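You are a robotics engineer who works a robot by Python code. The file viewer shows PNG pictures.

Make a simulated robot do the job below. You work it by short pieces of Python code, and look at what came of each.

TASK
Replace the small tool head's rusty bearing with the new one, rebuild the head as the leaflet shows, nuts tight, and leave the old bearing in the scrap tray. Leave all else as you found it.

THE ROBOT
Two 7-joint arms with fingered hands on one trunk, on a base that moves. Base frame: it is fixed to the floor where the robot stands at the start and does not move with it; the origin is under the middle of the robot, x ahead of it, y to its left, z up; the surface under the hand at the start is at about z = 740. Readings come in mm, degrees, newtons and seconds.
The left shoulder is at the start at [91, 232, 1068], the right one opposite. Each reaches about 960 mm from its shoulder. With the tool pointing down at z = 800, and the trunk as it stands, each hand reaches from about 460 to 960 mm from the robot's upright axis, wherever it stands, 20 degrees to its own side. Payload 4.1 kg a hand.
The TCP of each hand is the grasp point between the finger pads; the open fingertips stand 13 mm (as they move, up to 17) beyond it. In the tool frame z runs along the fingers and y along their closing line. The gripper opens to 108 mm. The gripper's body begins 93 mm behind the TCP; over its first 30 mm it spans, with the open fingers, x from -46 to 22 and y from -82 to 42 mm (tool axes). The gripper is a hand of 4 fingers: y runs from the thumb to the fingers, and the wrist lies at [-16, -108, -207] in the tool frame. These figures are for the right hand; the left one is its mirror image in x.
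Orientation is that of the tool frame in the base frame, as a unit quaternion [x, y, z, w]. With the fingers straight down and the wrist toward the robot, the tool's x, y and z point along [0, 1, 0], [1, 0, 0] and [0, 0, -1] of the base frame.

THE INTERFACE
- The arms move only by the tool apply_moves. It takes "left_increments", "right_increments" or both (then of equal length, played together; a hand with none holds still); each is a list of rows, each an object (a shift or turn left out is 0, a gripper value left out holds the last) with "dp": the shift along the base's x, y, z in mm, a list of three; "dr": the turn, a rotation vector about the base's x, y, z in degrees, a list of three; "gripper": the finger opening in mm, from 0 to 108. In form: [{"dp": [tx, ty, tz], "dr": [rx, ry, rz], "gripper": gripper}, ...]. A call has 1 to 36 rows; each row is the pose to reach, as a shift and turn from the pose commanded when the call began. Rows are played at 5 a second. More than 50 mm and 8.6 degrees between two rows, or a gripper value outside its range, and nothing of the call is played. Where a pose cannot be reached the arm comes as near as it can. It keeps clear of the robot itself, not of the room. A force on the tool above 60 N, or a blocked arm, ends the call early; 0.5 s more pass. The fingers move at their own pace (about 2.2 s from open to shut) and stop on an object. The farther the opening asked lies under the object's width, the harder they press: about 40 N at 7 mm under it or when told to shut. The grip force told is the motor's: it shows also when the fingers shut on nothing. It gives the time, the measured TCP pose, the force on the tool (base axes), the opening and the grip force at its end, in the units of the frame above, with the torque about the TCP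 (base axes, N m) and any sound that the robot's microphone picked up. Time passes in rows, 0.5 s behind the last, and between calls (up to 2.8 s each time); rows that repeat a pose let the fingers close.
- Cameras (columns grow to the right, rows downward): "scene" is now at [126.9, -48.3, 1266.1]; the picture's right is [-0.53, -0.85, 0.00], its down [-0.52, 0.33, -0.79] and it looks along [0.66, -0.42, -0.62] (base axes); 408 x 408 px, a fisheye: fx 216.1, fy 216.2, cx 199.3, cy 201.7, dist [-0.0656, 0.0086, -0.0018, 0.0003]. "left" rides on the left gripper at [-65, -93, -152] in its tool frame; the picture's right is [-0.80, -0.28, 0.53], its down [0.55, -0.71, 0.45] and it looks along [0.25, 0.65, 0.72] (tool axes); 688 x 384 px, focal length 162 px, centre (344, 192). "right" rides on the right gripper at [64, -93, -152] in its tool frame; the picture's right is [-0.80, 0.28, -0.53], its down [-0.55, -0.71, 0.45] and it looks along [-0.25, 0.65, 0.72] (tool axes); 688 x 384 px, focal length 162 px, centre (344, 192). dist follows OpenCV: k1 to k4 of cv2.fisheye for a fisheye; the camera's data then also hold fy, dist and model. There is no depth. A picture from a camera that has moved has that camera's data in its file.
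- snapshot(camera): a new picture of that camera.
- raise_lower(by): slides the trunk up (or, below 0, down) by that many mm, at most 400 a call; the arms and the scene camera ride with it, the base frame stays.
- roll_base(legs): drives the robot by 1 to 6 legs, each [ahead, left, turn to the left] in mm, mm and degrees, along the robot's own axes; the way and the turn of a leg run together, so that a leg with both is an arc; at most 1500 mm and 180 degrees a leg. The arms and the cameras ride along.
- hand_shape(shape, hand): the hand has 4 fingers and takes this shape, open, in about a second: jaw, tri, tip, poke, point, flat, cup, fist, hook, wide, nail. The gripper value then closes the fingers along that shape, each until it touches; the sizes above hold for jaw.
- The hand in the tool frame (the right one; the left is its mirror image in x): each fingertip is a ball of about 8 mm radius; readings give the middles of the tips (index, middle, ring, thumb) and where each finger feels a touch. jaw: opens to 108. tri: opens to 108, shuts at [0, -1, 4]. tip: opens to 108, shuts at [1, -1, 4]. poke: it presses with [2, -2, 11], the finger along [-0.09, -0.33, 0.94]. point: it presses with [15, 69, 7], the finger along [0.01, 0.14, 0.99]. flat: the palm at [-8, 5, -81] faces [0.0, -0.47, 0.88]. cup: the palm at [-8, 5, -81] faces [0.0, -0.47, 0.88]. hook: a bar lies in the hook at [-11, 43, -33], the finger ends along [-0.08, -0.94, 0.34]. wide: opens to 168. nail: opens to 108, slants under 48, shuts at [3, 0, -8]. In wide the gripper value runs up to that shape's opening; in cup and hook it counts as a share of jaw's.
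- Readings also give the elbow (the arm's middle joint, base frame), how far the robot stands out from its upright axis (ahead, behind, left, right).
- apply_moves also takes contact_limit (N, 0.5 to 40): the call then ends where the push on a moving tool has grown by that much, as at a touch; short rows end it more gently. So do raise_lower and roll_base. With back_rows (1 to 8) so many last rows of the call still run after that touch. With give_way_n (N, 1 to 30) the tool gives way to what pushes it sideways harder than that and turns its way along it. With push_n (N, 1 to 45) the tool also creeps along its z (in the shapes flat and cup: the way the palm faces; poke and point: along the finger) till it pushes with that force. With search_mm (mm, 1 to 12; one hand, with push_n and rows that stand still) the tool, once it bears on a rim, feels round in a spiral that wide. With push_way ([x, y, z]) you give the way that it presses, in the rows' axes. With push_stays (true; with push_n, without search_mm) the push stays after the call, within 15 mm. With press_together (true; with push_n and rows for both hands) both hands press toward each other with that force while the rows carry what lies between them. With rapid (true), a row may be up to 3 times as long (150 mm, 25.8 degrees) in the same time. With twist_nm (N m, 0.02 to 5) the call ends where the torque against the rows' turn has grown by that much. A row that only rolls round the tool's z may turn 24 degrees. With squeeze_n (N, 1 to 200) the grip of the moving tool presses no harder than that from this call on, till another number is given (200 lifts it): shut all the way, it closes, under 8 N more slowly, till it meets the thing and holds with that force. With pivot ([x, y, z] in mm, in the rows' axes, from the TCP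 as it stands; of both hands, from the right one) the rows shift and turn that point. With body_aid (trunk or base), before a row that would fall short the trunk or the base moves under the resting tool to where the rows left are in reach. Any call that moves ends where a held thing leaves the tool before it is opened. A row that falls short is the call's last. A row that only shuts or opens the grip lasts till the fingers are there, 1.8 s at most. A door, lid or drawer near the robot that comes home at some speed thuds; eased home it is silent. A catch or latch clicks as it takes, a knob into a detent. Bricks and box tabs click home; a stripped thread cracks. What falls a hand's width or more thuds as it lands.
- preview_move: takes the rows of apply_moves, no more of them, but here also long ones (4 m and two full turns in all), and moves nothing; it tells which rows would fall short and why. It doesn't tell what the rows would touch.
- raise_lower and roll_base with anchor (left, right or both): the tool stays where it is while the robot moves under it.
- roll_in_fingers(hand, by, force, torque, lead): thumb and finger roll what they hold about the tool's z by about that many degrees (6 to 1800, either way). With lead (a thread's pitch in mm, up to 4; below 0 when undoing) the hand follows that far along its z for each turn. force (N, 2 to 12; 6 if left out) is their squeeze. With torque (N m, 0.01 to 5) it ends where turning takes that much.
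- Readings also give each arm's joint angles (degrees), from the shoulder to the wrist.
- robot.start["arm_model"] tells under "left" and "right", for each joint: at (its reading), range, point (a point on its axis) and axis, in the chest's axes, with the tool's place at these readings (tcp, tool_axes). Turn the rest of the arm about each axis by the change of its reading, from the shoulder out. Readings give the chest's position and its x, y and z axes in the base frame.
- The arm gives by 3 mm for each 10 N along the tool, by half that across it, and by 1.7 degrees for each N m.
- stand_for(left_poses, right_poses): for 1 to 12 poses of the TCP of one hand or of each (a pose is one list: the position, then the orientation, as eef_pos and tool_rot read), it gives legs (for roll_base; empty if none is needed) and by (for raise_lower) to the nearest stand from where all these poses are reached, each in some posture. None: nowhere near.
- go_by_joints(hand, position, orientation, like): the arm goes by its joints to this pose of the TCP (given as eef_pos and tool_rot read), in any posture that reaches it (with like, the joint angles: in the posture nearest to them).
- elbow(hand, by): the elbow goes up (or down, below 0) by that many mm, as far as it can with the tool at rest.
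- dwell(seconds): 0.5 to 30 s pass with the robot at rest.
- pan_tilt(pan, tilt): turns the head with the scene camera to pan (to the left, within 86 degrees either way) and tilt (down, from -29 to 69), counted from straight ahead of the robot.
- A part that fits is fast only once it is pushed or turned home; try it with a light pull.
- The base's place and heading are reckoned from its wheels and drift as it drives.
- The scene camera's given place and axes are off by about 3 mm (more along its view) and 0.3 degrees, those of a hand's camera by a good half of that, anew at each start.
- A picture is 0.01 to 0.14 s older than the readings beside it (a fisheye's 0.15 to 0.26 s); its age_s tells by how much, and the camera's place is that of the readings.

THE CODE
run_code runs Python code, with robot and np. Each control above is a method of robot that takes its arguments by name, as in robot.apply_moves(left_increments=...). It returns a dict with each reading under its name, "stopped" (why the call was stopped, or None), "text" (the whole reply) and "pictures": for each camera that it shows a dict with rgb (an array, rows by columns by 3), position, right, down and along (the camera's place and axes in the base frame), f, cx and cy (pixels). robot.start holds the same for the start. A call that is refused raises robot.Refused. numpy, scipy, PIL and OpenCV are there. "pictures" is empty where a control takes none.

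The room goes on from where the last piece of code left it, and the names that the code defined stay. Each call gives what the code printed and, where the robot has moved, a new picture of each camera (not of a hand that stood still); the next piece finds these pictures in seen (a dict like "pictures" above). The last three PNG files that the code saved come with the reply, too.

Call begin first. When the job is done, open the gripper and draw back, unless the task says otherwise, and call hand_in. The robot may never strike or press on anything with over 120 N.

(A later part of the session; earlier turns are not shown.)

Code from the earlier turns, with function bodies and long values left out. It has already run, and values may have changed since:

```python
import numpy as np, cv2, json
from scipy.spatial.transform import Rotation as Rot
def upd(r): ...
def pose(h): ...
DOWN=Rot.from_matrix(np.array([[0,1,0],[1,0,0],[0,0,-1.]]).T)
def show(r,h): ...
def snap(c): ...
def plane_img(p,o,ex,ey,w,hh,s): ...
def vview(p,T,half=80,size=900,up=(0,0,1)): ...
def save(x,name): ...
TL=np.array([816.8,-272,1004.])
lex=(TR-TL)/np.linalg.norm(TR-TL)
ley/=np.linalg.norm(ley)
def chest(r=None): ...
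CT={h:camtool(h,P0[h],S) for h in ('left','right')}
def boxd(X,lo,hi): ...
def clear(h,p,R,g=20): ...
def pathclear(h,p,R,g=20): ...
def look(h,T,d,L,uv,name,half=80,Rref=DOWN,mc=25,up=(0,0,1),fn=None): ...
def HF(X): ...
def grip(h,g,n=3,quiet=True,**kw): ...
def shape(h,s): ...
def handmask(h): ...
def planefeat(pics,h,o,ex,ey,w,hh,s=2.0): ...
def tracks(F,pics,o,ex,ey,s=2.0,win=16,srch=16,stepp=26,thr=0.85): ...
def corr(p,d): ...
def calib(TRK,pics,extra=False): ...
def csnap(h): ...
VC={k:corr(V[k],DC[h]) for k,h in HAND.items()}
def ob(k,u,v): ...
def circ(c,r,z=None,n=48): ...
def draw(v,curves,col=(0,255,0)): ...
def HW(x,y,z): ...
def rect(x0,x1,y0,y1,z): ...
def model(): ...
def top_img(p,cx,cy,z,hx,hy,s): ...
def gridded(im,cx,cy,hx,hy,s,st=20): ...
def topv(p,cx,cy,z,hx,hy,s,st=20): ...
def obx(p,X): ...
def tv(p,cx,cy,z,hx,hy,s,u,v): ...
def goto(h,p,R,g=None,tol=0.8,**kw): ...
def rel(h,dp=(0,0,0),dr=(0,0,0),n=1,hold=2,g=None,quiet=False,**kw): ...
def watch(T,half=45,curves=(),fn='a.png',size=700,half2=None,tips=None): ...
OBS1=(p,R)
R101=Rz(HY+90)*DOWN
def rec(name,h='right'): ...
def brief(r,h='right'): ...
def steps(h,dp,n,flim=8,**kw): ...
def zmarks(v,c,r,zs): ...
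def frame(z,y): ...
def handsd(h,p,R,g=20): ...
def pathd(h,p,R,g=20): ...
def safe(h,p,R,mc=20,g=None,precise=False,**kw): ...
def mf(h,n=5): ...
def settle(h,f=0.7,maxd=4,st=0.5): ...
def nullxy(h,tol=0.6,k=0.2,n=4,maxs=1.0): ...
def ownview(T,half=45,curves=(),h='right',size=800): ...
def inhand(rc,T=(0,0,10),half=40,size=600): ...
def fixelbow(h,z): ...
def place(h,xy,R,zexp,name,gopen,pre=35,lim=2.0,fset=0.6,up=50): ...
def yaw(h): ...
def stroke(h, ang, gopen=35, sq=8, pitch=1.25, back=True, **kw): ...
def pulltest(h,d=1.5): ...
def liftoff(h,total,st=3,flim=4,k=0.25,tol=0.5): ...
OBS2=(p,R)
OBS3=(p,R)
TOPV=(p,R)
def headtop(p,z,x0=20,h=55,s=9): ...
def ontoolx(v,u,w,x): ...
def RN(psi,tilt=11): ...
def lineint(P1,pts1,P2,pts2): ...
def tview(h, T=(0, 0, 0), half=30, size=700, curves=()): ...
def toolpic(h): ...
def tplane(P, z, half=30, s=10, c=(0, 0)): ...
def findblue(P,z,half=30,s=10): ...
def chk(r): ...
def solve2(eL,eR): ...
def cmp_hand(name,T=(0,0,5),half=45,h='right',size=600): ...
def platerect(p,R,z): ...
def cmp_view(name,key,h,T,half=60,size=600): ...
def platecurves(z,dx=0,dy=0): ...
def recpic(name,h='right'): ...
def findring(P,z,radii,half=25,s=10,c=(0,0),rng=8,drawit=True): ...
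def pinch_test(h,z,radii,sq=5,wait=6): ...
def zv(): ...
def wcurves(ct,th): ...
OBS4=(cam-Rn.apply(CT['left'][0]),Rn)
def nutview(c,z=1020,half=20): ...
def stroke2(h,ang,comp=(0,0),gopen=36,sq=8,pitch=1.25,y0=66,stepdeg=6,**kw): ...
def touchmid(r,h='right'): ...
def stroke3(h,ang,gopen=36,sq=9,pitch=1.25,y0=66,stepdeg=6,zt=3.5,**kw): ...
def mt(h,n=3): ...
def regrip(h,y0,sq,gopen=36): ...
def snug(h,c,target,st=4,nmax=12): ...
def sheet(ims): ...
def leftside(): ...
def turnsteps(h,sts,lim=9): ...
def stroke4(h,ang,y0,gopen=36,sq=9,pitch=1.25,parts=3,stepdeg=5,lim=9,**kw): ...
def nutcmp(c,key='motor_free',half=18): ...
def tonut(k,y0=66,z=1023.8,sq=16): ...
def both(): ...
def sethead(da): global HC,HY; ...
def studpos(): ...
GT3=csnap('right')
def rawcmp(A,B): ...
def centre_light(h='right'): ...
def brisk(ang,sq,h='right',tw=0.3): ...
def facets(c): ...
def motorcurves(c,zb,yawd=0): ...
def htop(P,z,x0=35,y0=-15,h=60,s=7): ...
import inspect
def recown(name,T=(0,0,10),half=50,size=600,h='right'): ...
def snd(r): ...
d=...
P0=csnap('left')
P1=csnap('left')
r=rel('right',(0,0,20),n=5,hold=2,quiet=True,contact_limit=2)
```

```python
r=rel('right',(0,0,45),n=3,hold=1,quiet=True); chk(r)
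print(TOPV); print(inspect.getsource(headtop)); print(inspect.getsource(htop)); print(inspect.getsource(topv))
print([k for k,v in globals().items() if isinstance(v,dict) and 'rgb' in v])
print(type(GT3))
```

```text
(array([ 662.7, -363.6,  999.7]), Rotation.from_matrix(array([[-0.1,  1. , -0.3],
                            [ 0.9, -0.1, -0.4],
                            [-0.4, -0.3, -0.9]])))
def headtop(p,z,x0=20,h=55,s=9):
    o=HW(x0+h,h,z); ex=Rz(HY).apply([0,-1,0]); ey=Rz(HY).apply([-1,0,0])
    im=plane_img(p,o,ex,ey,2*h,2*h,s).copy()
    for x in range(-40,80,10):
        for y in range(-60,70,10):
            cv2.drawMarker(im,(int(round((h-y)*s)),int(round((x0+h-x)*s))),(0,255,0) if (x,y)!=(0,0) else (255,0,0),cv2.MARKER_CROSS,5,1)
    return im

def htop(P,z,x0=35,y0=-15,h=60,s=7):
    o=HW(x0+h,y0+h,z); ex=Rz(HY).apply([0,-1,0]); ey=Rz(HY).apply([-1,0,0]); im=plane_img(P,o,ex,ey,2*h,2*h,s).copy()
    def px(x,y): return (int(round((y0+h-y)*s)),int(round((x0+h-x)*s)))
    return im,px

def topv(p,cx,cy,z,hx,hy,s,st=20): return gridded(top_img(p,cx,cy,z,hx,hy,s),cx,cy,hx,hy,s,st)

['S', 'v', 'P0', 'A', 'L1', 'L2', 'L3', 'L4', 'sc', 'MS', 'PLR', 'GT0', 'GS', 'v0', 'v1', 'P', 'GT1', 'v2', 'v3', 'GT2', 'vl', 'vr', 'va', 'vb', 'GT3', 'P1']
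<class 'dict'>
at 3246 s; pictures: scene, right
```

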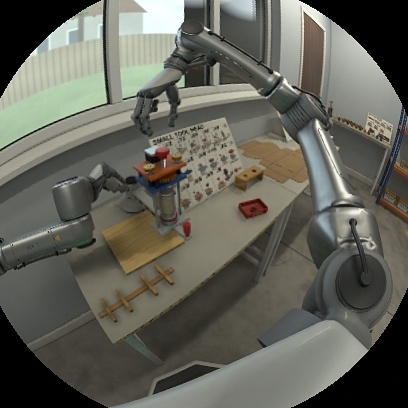

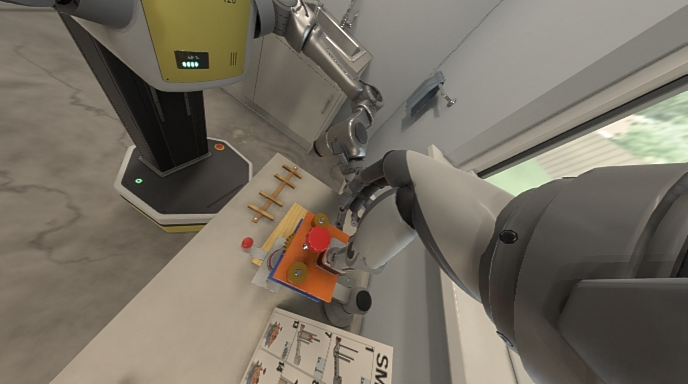

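```python
for k in ['S','A','L1','L2','L3','L4','sc','MS','PLR','GT0','GS','GT1','GT2','GT3']:
    v=globals()[k]; print(k,v['rgb'].shape,np.round(v['position'],0),np.round(v['along'],2))
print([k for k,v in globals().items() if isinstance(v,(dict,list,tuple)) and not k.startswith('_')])
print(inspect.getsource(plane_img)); print(TL,lex,ley)
ims=[plane_img(globals()[k],TL,lex,ley,425,305,2) for k in ['L1','L2','L3','L4']]
save(np.vstack([np.hstack(ims[:2]),np.hstack(ims[2:])]),'a.png')
```

```text
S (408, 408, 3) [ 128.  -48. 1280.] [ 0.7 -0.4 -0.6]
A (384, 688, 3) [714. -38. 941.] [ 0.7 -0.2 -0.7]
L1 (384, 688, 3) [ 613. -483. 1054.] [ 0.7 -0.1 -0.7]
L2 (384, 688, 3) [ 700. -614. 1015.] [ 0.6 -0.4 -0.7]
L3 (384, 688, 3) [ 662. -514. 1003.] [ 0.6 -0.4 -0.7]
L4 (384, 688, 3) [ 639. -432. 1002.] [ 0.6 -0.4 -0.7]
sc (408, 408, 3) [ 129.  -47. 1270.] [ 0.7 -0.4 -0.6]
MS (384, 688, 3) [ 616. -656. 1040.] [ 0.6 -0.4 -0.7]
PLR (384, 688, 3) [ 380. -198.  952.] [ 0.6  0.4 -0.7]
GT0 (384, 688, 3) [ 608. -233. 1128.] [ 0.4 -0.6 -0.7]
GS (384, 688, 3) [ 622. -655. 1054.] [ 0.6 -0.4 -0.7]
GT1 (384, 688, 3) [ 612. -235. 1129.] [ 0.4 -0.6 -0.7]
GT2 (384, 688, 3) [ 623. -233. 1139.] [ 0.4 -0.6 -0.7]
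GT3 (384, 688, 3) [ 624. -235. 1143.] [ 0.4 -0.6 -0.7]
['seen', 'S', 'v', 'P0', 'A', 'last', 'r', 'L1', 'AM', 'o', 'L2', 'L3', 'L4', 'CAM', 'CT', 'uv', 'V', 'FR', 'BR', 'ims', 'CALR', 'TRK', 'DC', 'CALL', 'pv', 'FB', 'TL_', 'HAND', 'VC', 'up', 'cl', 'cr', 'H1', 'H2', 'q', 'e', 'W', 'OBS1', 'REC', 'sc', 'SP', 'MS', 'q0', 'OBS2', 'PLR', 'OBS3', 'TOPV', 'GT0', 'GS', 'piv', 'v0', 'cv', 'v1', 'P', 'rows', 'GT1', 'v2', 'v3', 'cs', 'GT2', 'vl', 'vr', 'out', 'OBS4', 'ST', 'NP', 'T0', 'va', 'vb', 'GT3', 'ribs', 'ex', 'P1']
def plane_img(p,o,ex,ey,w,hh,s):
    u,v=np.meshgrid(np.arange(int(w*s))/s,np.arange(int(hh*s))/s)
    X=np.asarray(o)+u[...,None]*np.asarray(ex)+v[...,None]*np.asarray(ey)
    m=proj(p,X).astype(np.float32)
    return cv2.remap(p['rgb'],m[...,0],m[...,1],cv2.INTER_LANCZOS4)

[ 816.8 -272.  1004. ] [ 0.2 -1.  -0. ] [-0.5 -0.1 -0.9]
at 3246 s; pictures: a.png
```

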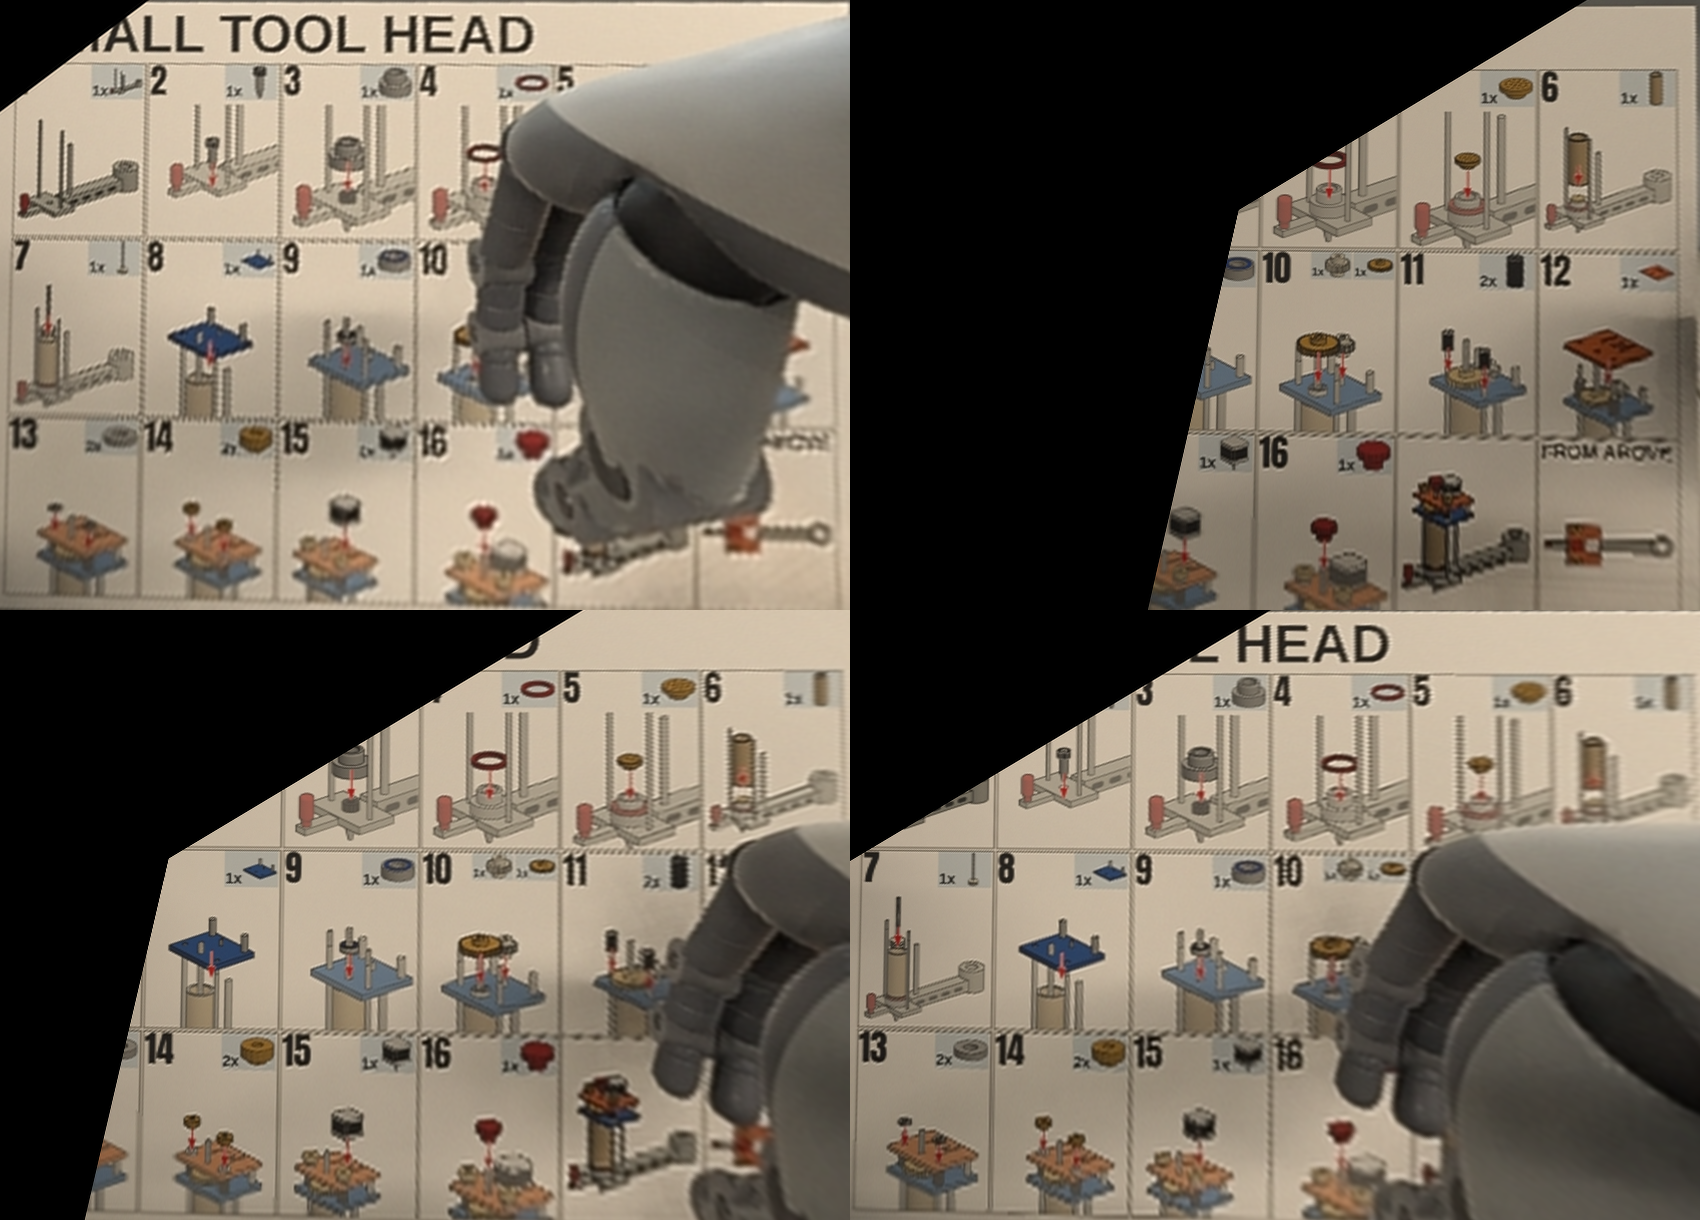

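```python
def walk(o,name,depth=0):
    if isinstance(o,dict):
        if 'rgb' in o and 'position' in o: print(name,o['rgb'].shape,np.round(o['position'],0),np.round(o['along'],2)); return
        if depth<2:
            for k,v in o.items(): walk(v,f'{name}[{k!r}]',depth+1)
    elif isinstance(o,(list,tuple)) and depth<2:
        for i,v in enumerate(o): walk(v,f'{name}[{i}]',depth+1)
for k in ['V','FR','BR','VC','H1','H2','cl','cr','up','SP','ST','NP','T0','FB']: walk(globals()[k],k)
walk(robot.start,'start')
print(OBS1,OBS2,OBS3,OBS4)
print(robot.start['right_eef_pos'],robot.start['right_tool_rot'],robot.start['left_eef_pos'],robot.start['left_tool_rot'])
```

```text
V['top1'] (384, 688, 3) [ 598. -254. 1160.] [ 0.5 -0.5 -0.7]
V['top1v'] (1000, 1000, 3) [ 598. -254. 1160.] [ 0.1  0.1 -1. ]
V['s1'] (384, 688, 3) [ 520. -317. 1106.] [ 0.8 -0.2 -0.5]
V['s1v'] (1000, 1000, 3) [ 520. -317. 1106.] [ 0.6  0.6 -0.6]
V['s2'] (384, 688, 3) [ 530. -357. 1042.] [ 0.8  0.  -0.5]
V['s2v'] (1000, 1000, 3) [ 530. -357. 1042.] [ 0.5  0.8 -0.2]
V['l1'] (384, 688, 3) [ 527.  -81. 1054.] [ 0.8 -0.1 -0.5]
V['l1v'] (1000, 1000, 3) [ 527.  -81. 1054.] [ 0.4 -0.9 -0.2]
VC['top1'] (384, 688, 3) [ 597. -252. 1161.] [ 0.5 -0.5 -0.7]
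VC['s1'] (384, 688, 3) [ 518. -315. 1107.] [ 0.8 -0.2 -0.5]
VC['s2'] (384, 688, 3) [ 528. -355. 1044.] [ 0.8  0.  -0.5]
VC['l1'] (384, 688, 3) [ 529.  -81. 1055.] [ 0.8 -0.1 -0.5]
cl[0] (384, 688, 3) [ 509.  -23. 1155.] [ 0.7  0.2 -0.7]
cl[1] (384, 688, 3) [ 547.  -44. 1015.] [ 0.7  0.2 -0.7]
cl[2] (384, 688, 3) [ 620.  -33. 1003.] [ 0.4  0.2 -0.9]
cl[3] (384, 688, 3) [ 511.    8. 1004.] [ 0.7 -0.2 -0.7]
cl[4] (384, 688, 3) [ 584.  -89. 1017.] [ 0.3  0.5 -0.8]
cl[5] (384, 688, 3) [531. -83. 961.] [ 0.7  0.5 -0.5]
cl[6] (384, 688, 3) [ 537.  -25. 1038.] [ 0.5 -0.1 -0.8]
cl[7] (384, 688, 3) [463. -64. 973.] [ 0.9  0.2 -0.5]
cr[0] (384, 688, 3) [ 611. -482. 1056.] [ 0.7 -0.1 -0.7]
cr[1] (384, 688, 3) [ 700. -613. 1017.] [ 0.6 -0.4 -0.7]
cr[2] (384, 688, 3) [ 661. -511. 1003.] [ 0.6 -0.4 -0.7]
cr[3] (384, 688, 3) [ 639. -431. 1004.] [ 0.6 -0.4 -0.7]
cr[4] (384, 688, 3) [ 518. -315. 1107.] [ 0.8 -0.2 -0.5]
cr[5] (384, 688, 3) [ 528. -355. 1044.] [ 0.8  0.  -0.5]
cr[6] (384, 688, 3) [ 597. -252. 1161.] [ 0.5 -0.5 -0.7]
cr[7] (384, 688, 3) [ 545. -470. 1083.] [ 0.7  0.2 -0.7]
cr[8] (384, 688, 3) [ 521. -561. 1053.] [ 0.6  0.6 -0.5]
cr[9] (384, 688, 3) [ 482. -515. 1018.] [ 1.   0.1 -0.2]
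cr[10] (384, 688, 3) [ 584. -425. 1041.] [ 0.6 -0.7 -0.5]
cr[11] (384, 688, 3) [ 545. -523. 1067.] [ 0.7  0.1 -0.8]
cr[12] (384, 688, 3) [ 529. -457. 1020.] [ 0.8 -0.4 -0.4]
start['pictures']['scene'] (408, 408, 3) [ 127.  -48. 1266.] [ 0.7 -0.4 -0.6]
start['pictures']['right'] (384, 688, 3) [ 346. -448. 1241.] [ 0.7 -0.2 -0.7]
start['pictures']['left'] (384, 688, 3) [ 469.  -35. 1325.] [ 0.7  0.2 -0.7]
(array([ 670.1, -127.2,  949.3]), Rotation.from_matrix(array([[ 0.2,  1. ,  0.2],
                            [ 0.8,  0. , -0.6],
                            [-0.6,  0.3, -0.7]]))) (array([ 665.5, -347.2,  933.9]), Rotation.from_matrix(array([[-0.2,  1. ,  0.2],
                            [ 0.8,  0. ,  0.6],
                            [ 0.6,  0.3, -0.8]]))) (array([ 663.1, -113.4,  921. ]), Rotation.from_matrix(array([[ 0.1,  1. ,  0.2],
                            [ 0.9, -0. , -0.5],
                            [-0.5,  0.2, -0.8]]))) (array([ 740.1, -214. ,  949.7]), Rotation.from_matrix(array([[ 0.6,  0.8, -0.2],
                            [ 0.5, -0.5, -0.7],
                            [-0.6,  0.3, -0.7]])))
[438.1, -512.6, 1088.6] [0.708, 0.707, -0.001, 0.0] [560.9, 31.9, 1171.7] [0.708, 0.706, 0.001, -0.002]
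at 3246 s; pictures: none, as the robot has not moved
```

```python
def cam2tool(h,P):
    c,M=CT[h]; B=np.array([P['right'],P['down'],P['along']],float)
    Rm=Rot.from_matrix(B.T@np.array(M)); return np.array(P['position'])-Rm.apply(c),Rm
for k in ['top1','s1','s2']:
    p,R=cam2tool('right',VC[k]); print(k,p,clear('right',p,R,20))
p,R=cam2tool('left',VC['l1']); print(p,clear('left',p,R,15))
def cmp2(Pa,Pb,T,half,size=600,up=None):
    kw={} if up is None else {'up':up}
    a=vview(Pa,T,half,size,**kw)['rgb']; b=vview(Pb,T,half,size,**kw)['rgb']
    ga=cv2.cvtColor(a,cv2.COLOR_RGB2GRAY).astype(float); gb=cv2.cvtColor(b,cv2.COLOR_RGB2GRAY).astype(float); gb*=ga.mean()/gb.mean()
    return np.hstack([a,b,np.clip(np.dstack([ga,gb,gb])*1.3,0,255).astype(np.uint8)])
save(cmp2(VC['l1'],csnap('left'),HW(15,0,1005),85),'a.png')
```

```text
top1 [ 656.6 -372.3 1028.1] {'head': 64, 'top': 75, 'handle': 193, 'table': 253, 'leaf': 123}
s1 [ 646.4 -371.1  979.5] {'head': 58, 'top': 78, 'handle': 157, 'table': 207, 'leaf': 128}
s2 [ 662.9 -352.5  911. ] {'head': 55, 'top': 89, 'handle': 109, 'table': 139, 'leaf': 79}
[664.4 -99.  922.1] {'head': 47, 'top': 108, 'handle': 105, 'table': 148, 'leaf': 188}
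at 3246 s; pictures: a.png
```

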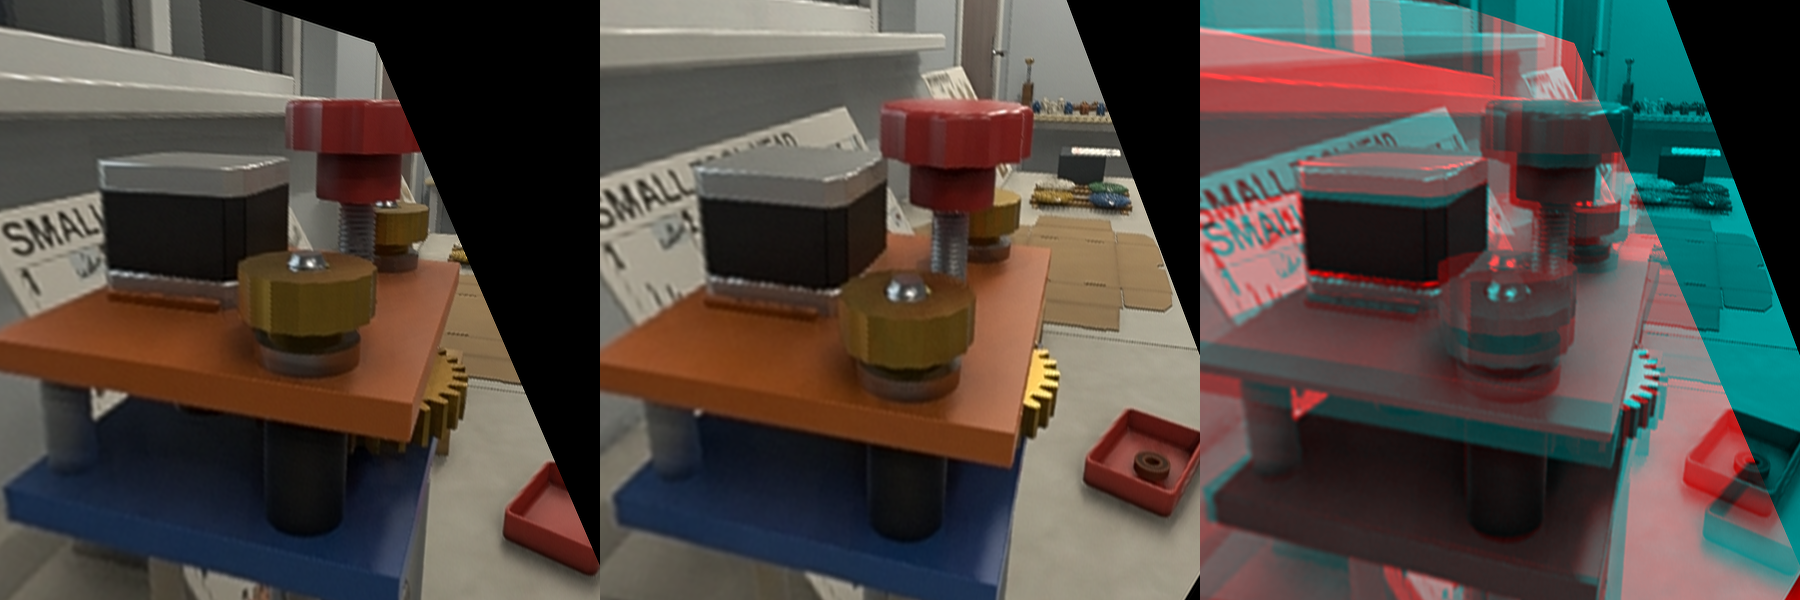

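```python
p,R=cam2tool('left',VC['l1']); chk(safe('left',p,R,mc=10,precise=True))
p,R=cam2tool('right',VC['top1'])
chk(safe('right',[630,-380,1110],R101,mc=15,g=20))
chk(safe('right',p,R,mc=15,precise=True))
FT=csnap('right'); FL=csnap('left')
save(cmp2(VC['l1'],FL,HW(15,0,1005),85),'a.png')
save(cmp2(VC['top1'],FT,HW(20,0,1006),95),'b.png')
```

```text
left pos [665.4 -99.  922.1] rv [-32.  -16.4  -0.9] F [-0.1, 0.5, -0.8] T [0.01, -0.02, 0.02] w 15.2 gf 0.1 stop None t 3248.3
    left_mean force: [-0.25, -0.15, -0.14] | right_mean force: [-0.29, -0.21, 0.32] | left joints allow a turn about the tool's z of: [360.0, -90.0]
right pos [ 630.2 -380.1 1109.2] rv [  0.3  -0.1 100.8] F [-0.1, 0.6, -0.6] T [-0.02, -0.05, 0.01] w 19.6 gf 0.0 stop None t 3250.2
    right joints allow a turn about the tool's z of: [250.0, -10.0]
right pos [ 655.1 -370.8 1028.5] rv [-22.1  12.7   0.4] F [-0.2, 0.4, 0.3] T [0.03, 0.03, -0.03] w 18.1 gf 0.0 stop None t 3255.9
    left_mean force: [-0.07, 0.29, 0.28] | right_mean force: [0.34, 0.05, 0.11] | right joints allow a turn about the tool's z of: [130.0, -110.0]
at 3256 s; pictures: scene, right, left, a.png, b.png
```

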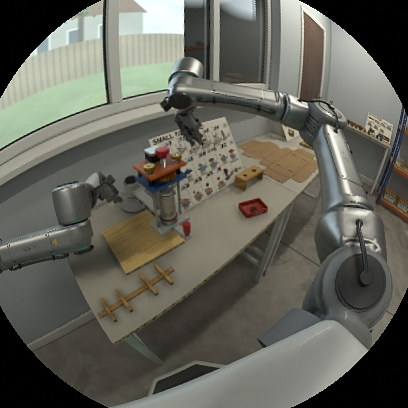

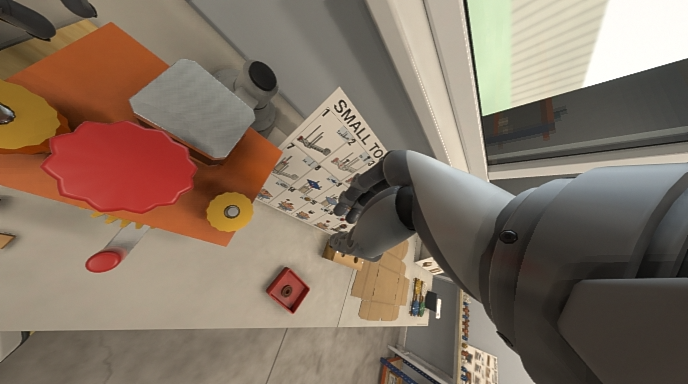

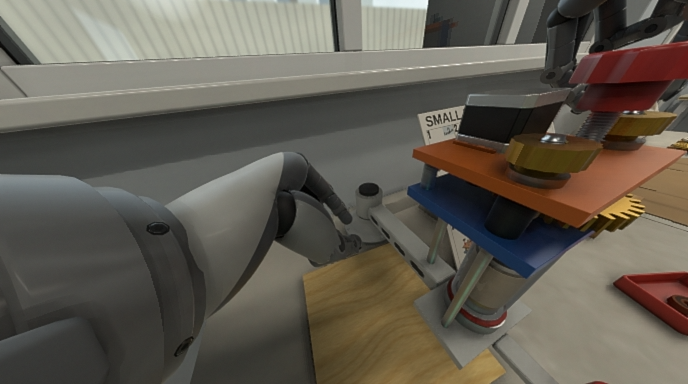

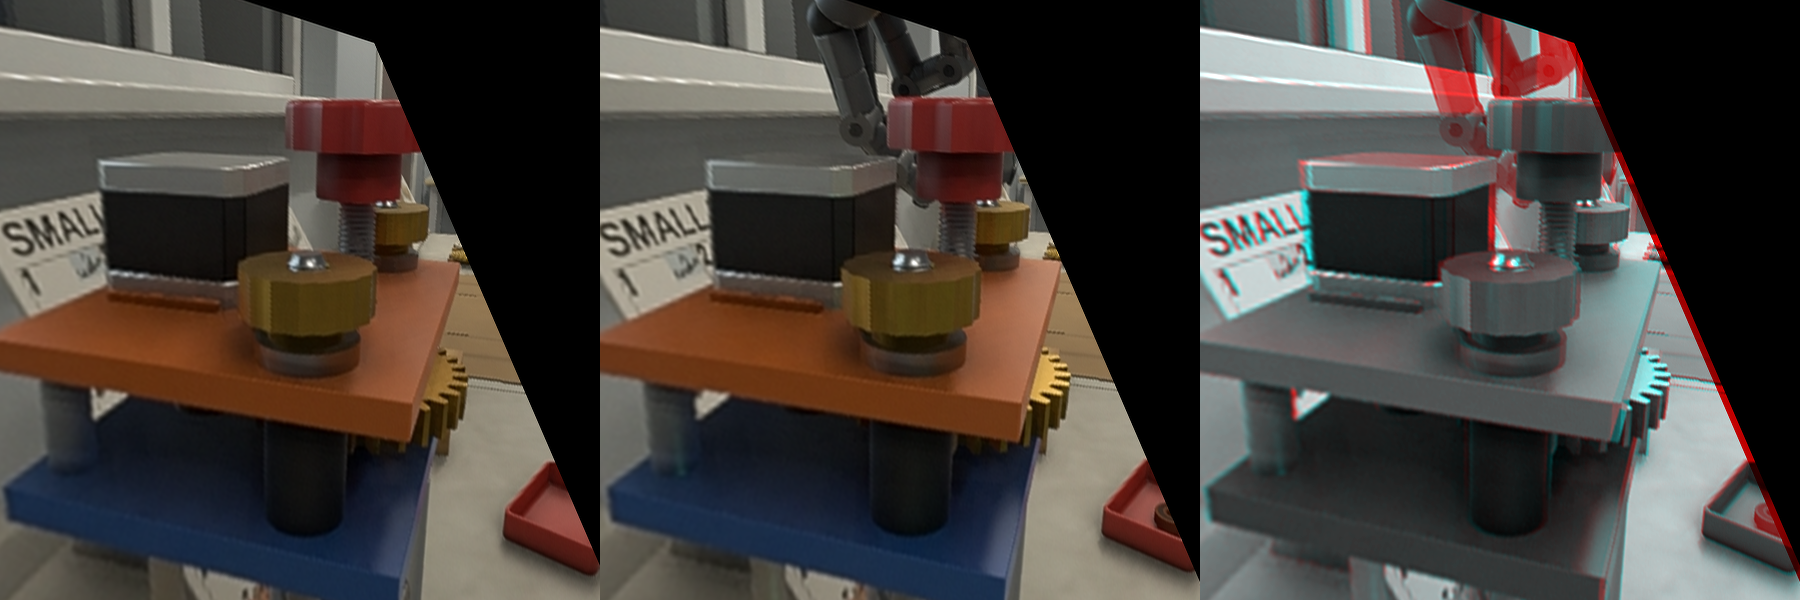

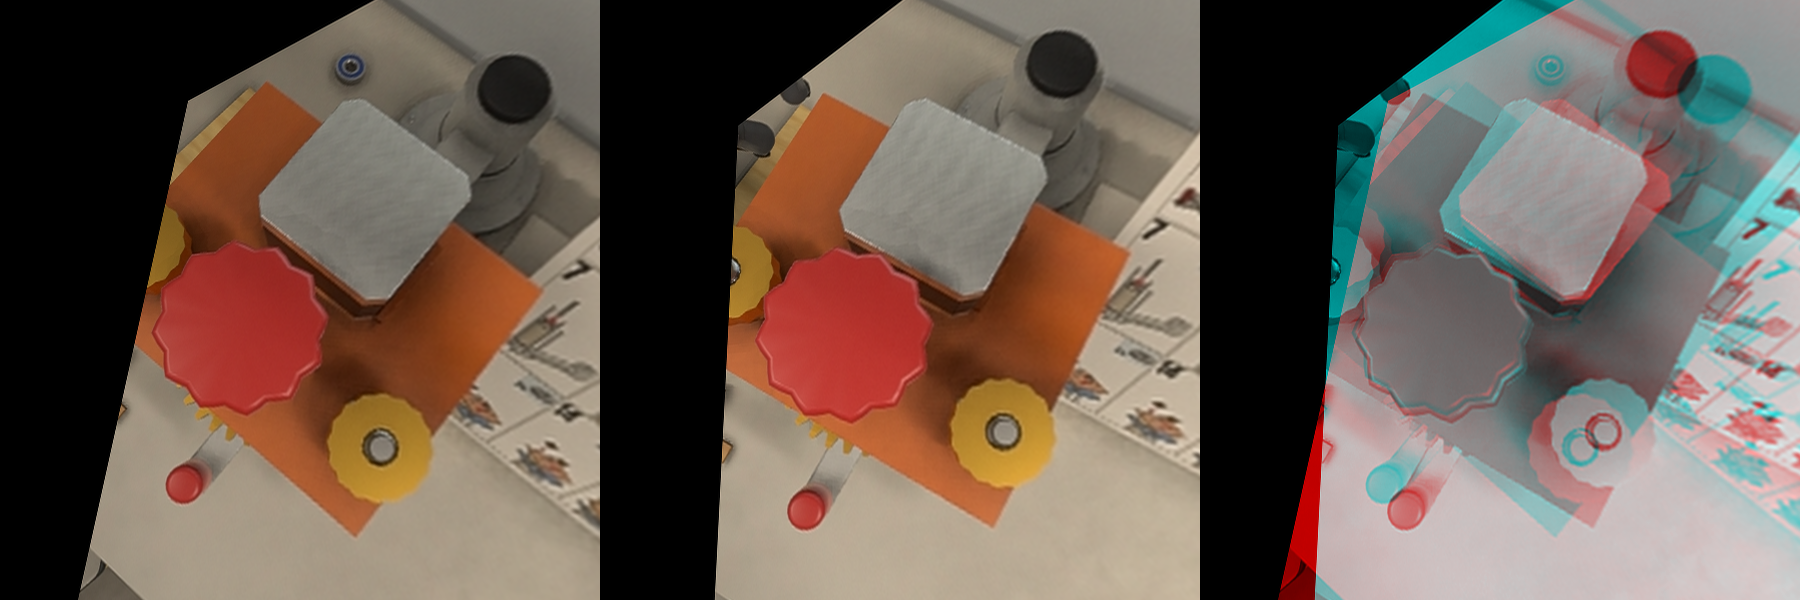

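```python
save(cmp2(VC['top1'],FT,HW(20,0,1006),95,up=(1,0,0)),'a.png')
p,R=cam2tool('right',VC['s2']); chk(safe('right',p,R,mc=15,precise=True))
FS=csnap('right')
save(cmp2(VC['s2'],FS,HW(15,0,1000),80),'b.png')
save(cmp2(VC['s2'],FS,HW(0,0,880),130),'c.png')
```

```text
right pos [ 663.1 -353.6  912. ] rv [ 27.8 -17.   -1.9] F [0.4, 0.1, -0.2] T [-0.04, 0.04, 0.01] w 18.1 gf 0.1 stop None t 3260.2
    left_mean force: [0.1, 0.03, -0.13] | right_mean force: [0.42, -0.09, -0.35] | right joints allow a turn about the tool's z of: [120.0, -20.0]
at 3260 s; pictures: scene, right, a.png, b.png, c.png
```

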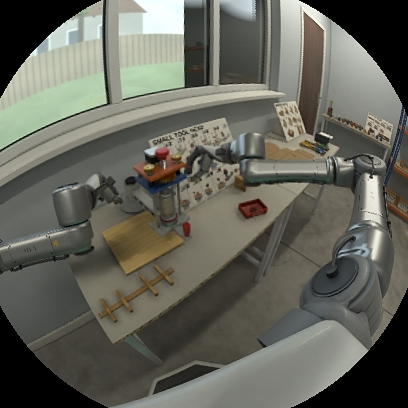

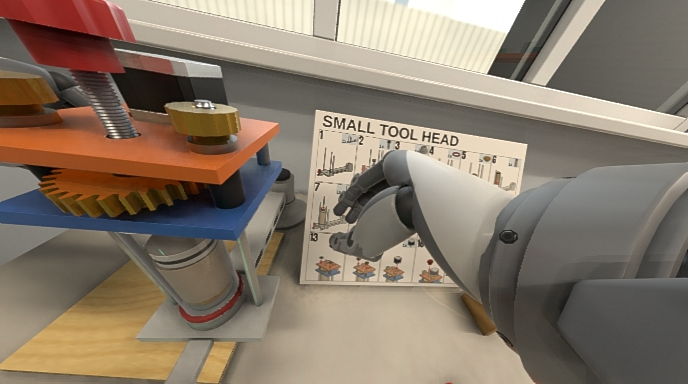

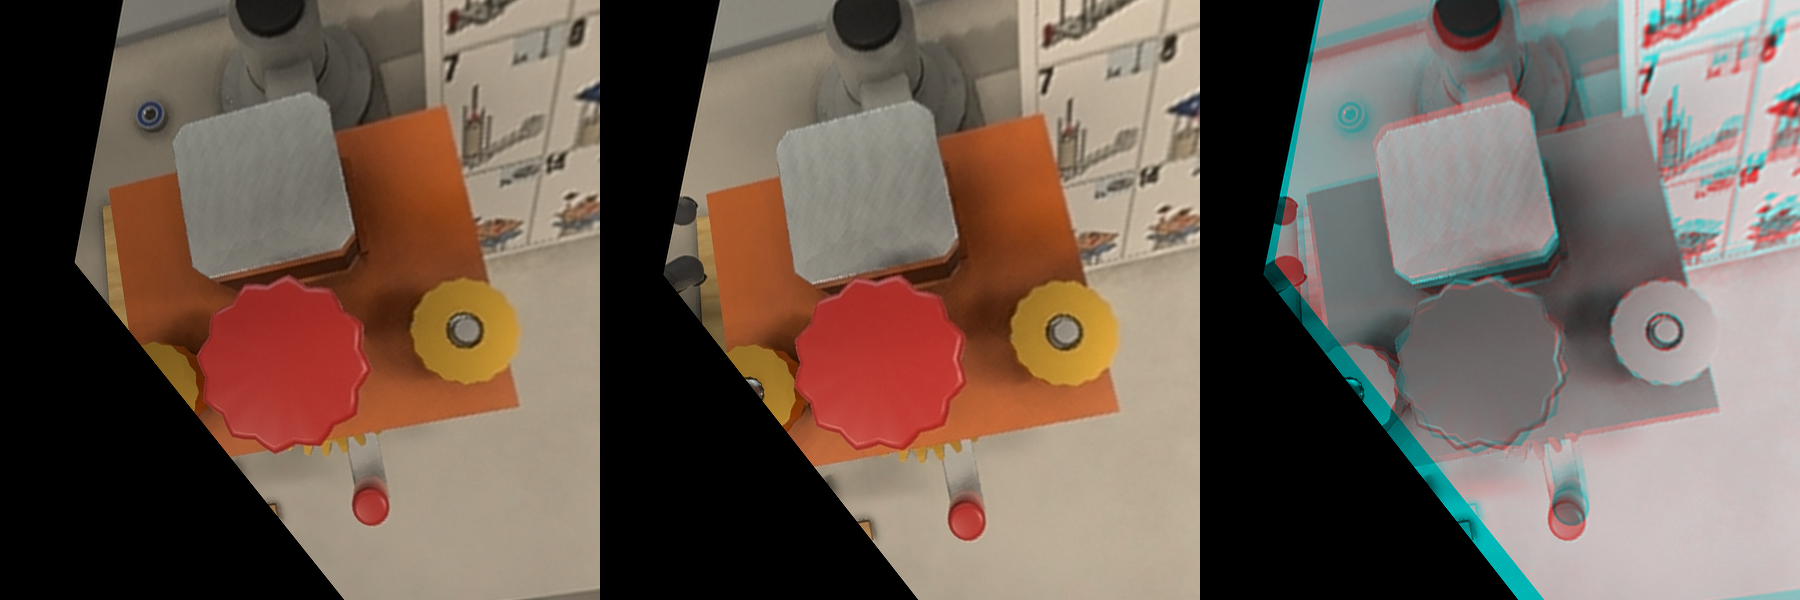

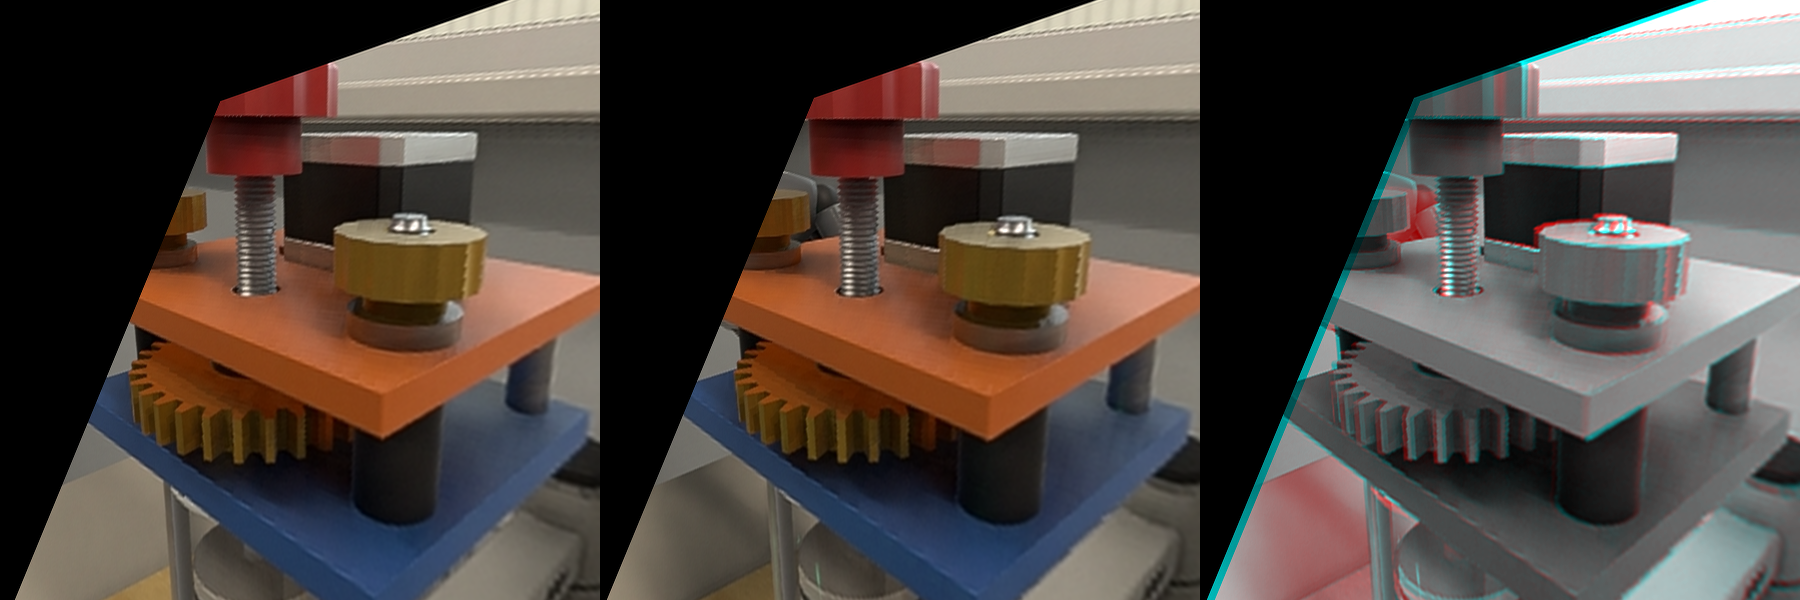

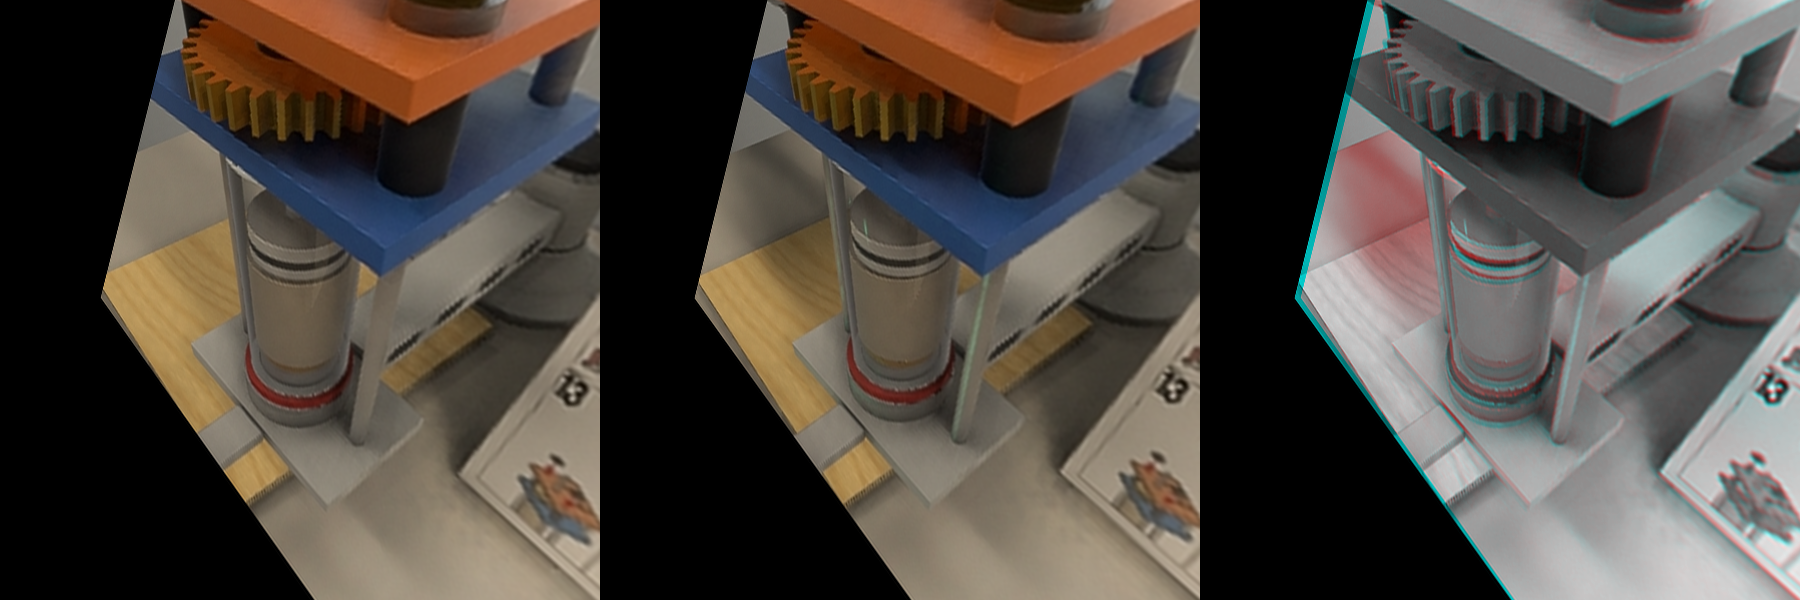

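```python
p,R=pose('right')
chk(safe('right',[600,-420,1000],R,mc=15))
chk(safe('right',[438.1,-512.6,1088.6],DOWN,mc=15))
p,R=pose('left')
chk(safe('left',[620,-30,980],R,mc=10))
chk(safe('left',[560.9,31.9,1171.7],DOWN,mc=15))
r=upd(robot.apply_moves(left_increments=[{'gripper':108.0}]*6,right_increments=[{'gripper':108.0}]*6)); show(r,'left'); show(r,'right')
FSC=snap('scene'); FRr=csnap('right'); FLl=csnap('left')
a=cv2.resize(robot.start['pictures']['scene']['rgb'][100:350,60:320],None,fx=3.4,fy=3.4,interpolation=cv2.INTER_CUBIC)
b=cv2.resize(FSC['rgb'][100:350,60:320],None,fx=3.4,fy=3.4,interpolation=cv2.INTER_CUBIC)
save(np.hstack([a,b]),'a.png')
save(np.vstack([np.hstack([robot.start['pictures']['right']['rgb'],FRr['rgb']]),np.hstack([robot.start['pictures']['left']['rgb'],FLl['rgb']])]),'b.png')
```

```text
right pos [ 600.3 -419.8  999.8] rv [ 28.4 -17.3  -2.2] F [-0.4, -0.8, 0.6] T [0.01, -0.03, 0.01] w 18.1 gf 0.1 stop None t 3261.8
    right joints allow a turn about the tool's z of: [130.0, 0.0]
right pos [ 438.9 -512.8 1085.4] rv [-0.2  0.1  0.2] F [-0.2, 0.4, -0.2] T [0.0, 0.0, 0.02] w 18.1 gf 0.1 stop None t 3263.8
    right joints allow a turn about the tool's z of: [60.0, -110.0]
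left pos [620.3 -30.1 980.8] rv [-32.1 -16.4  -1. ] F [-0.4, 0.8, 0.0] T [-0.02, 0.02, 0.01] w 15.2 gf 0.1 stop None t 3265.2
    left joints allow a turn about the tool's z of: [360.0, -70.0]
left pos [ 562.    32.5 1168.8] rv [-0.2  0.1 -0.2] F [-0.2, 0.6, 0.2] T [0.0, -0.02, 0.0] w 15.2 gf 0.0 stop None t 3267.9
    left joints allow a turn about the tool's z of: [150.0, -120.0]
left pos [ 562.    32.4 1168.8] rv [-0.2  0.1 -0.2] F [0.4, -0.5, -0.2] T [0.01, -0.01, -0.05] w 105.4 gf 0.0 stop None t 3274.1
    left_mean force: [0.02, -0.02, 0.01] | right_mean force: [-0.01, -0.02, -0.08] | left joints allow a turn about the tool's z of: [150.0, -120.0] | right joints allow a turn about the tool's z of: [60.0, -110.0]
right pos [ 438.6 -512.7 1085.7] rv [-0.2  0.1  0.2] F [0.6, -0.2, -0.1] T [0.0, -0.01, 0.03] w 103.8 gf 0.1 stop None t 3274.1
    left_mean force: [0.02, -0.02, 0.01] | right_mean force: [-0.01, -0.02, -0.08] | left joints allow a turn about the tool's z of: [150.0, -120.0] | right joints allow a turn about the tool's z of: [60.0, -110.0]
at 3274 s; pictures: scene, right, left, a.png, b.png
```

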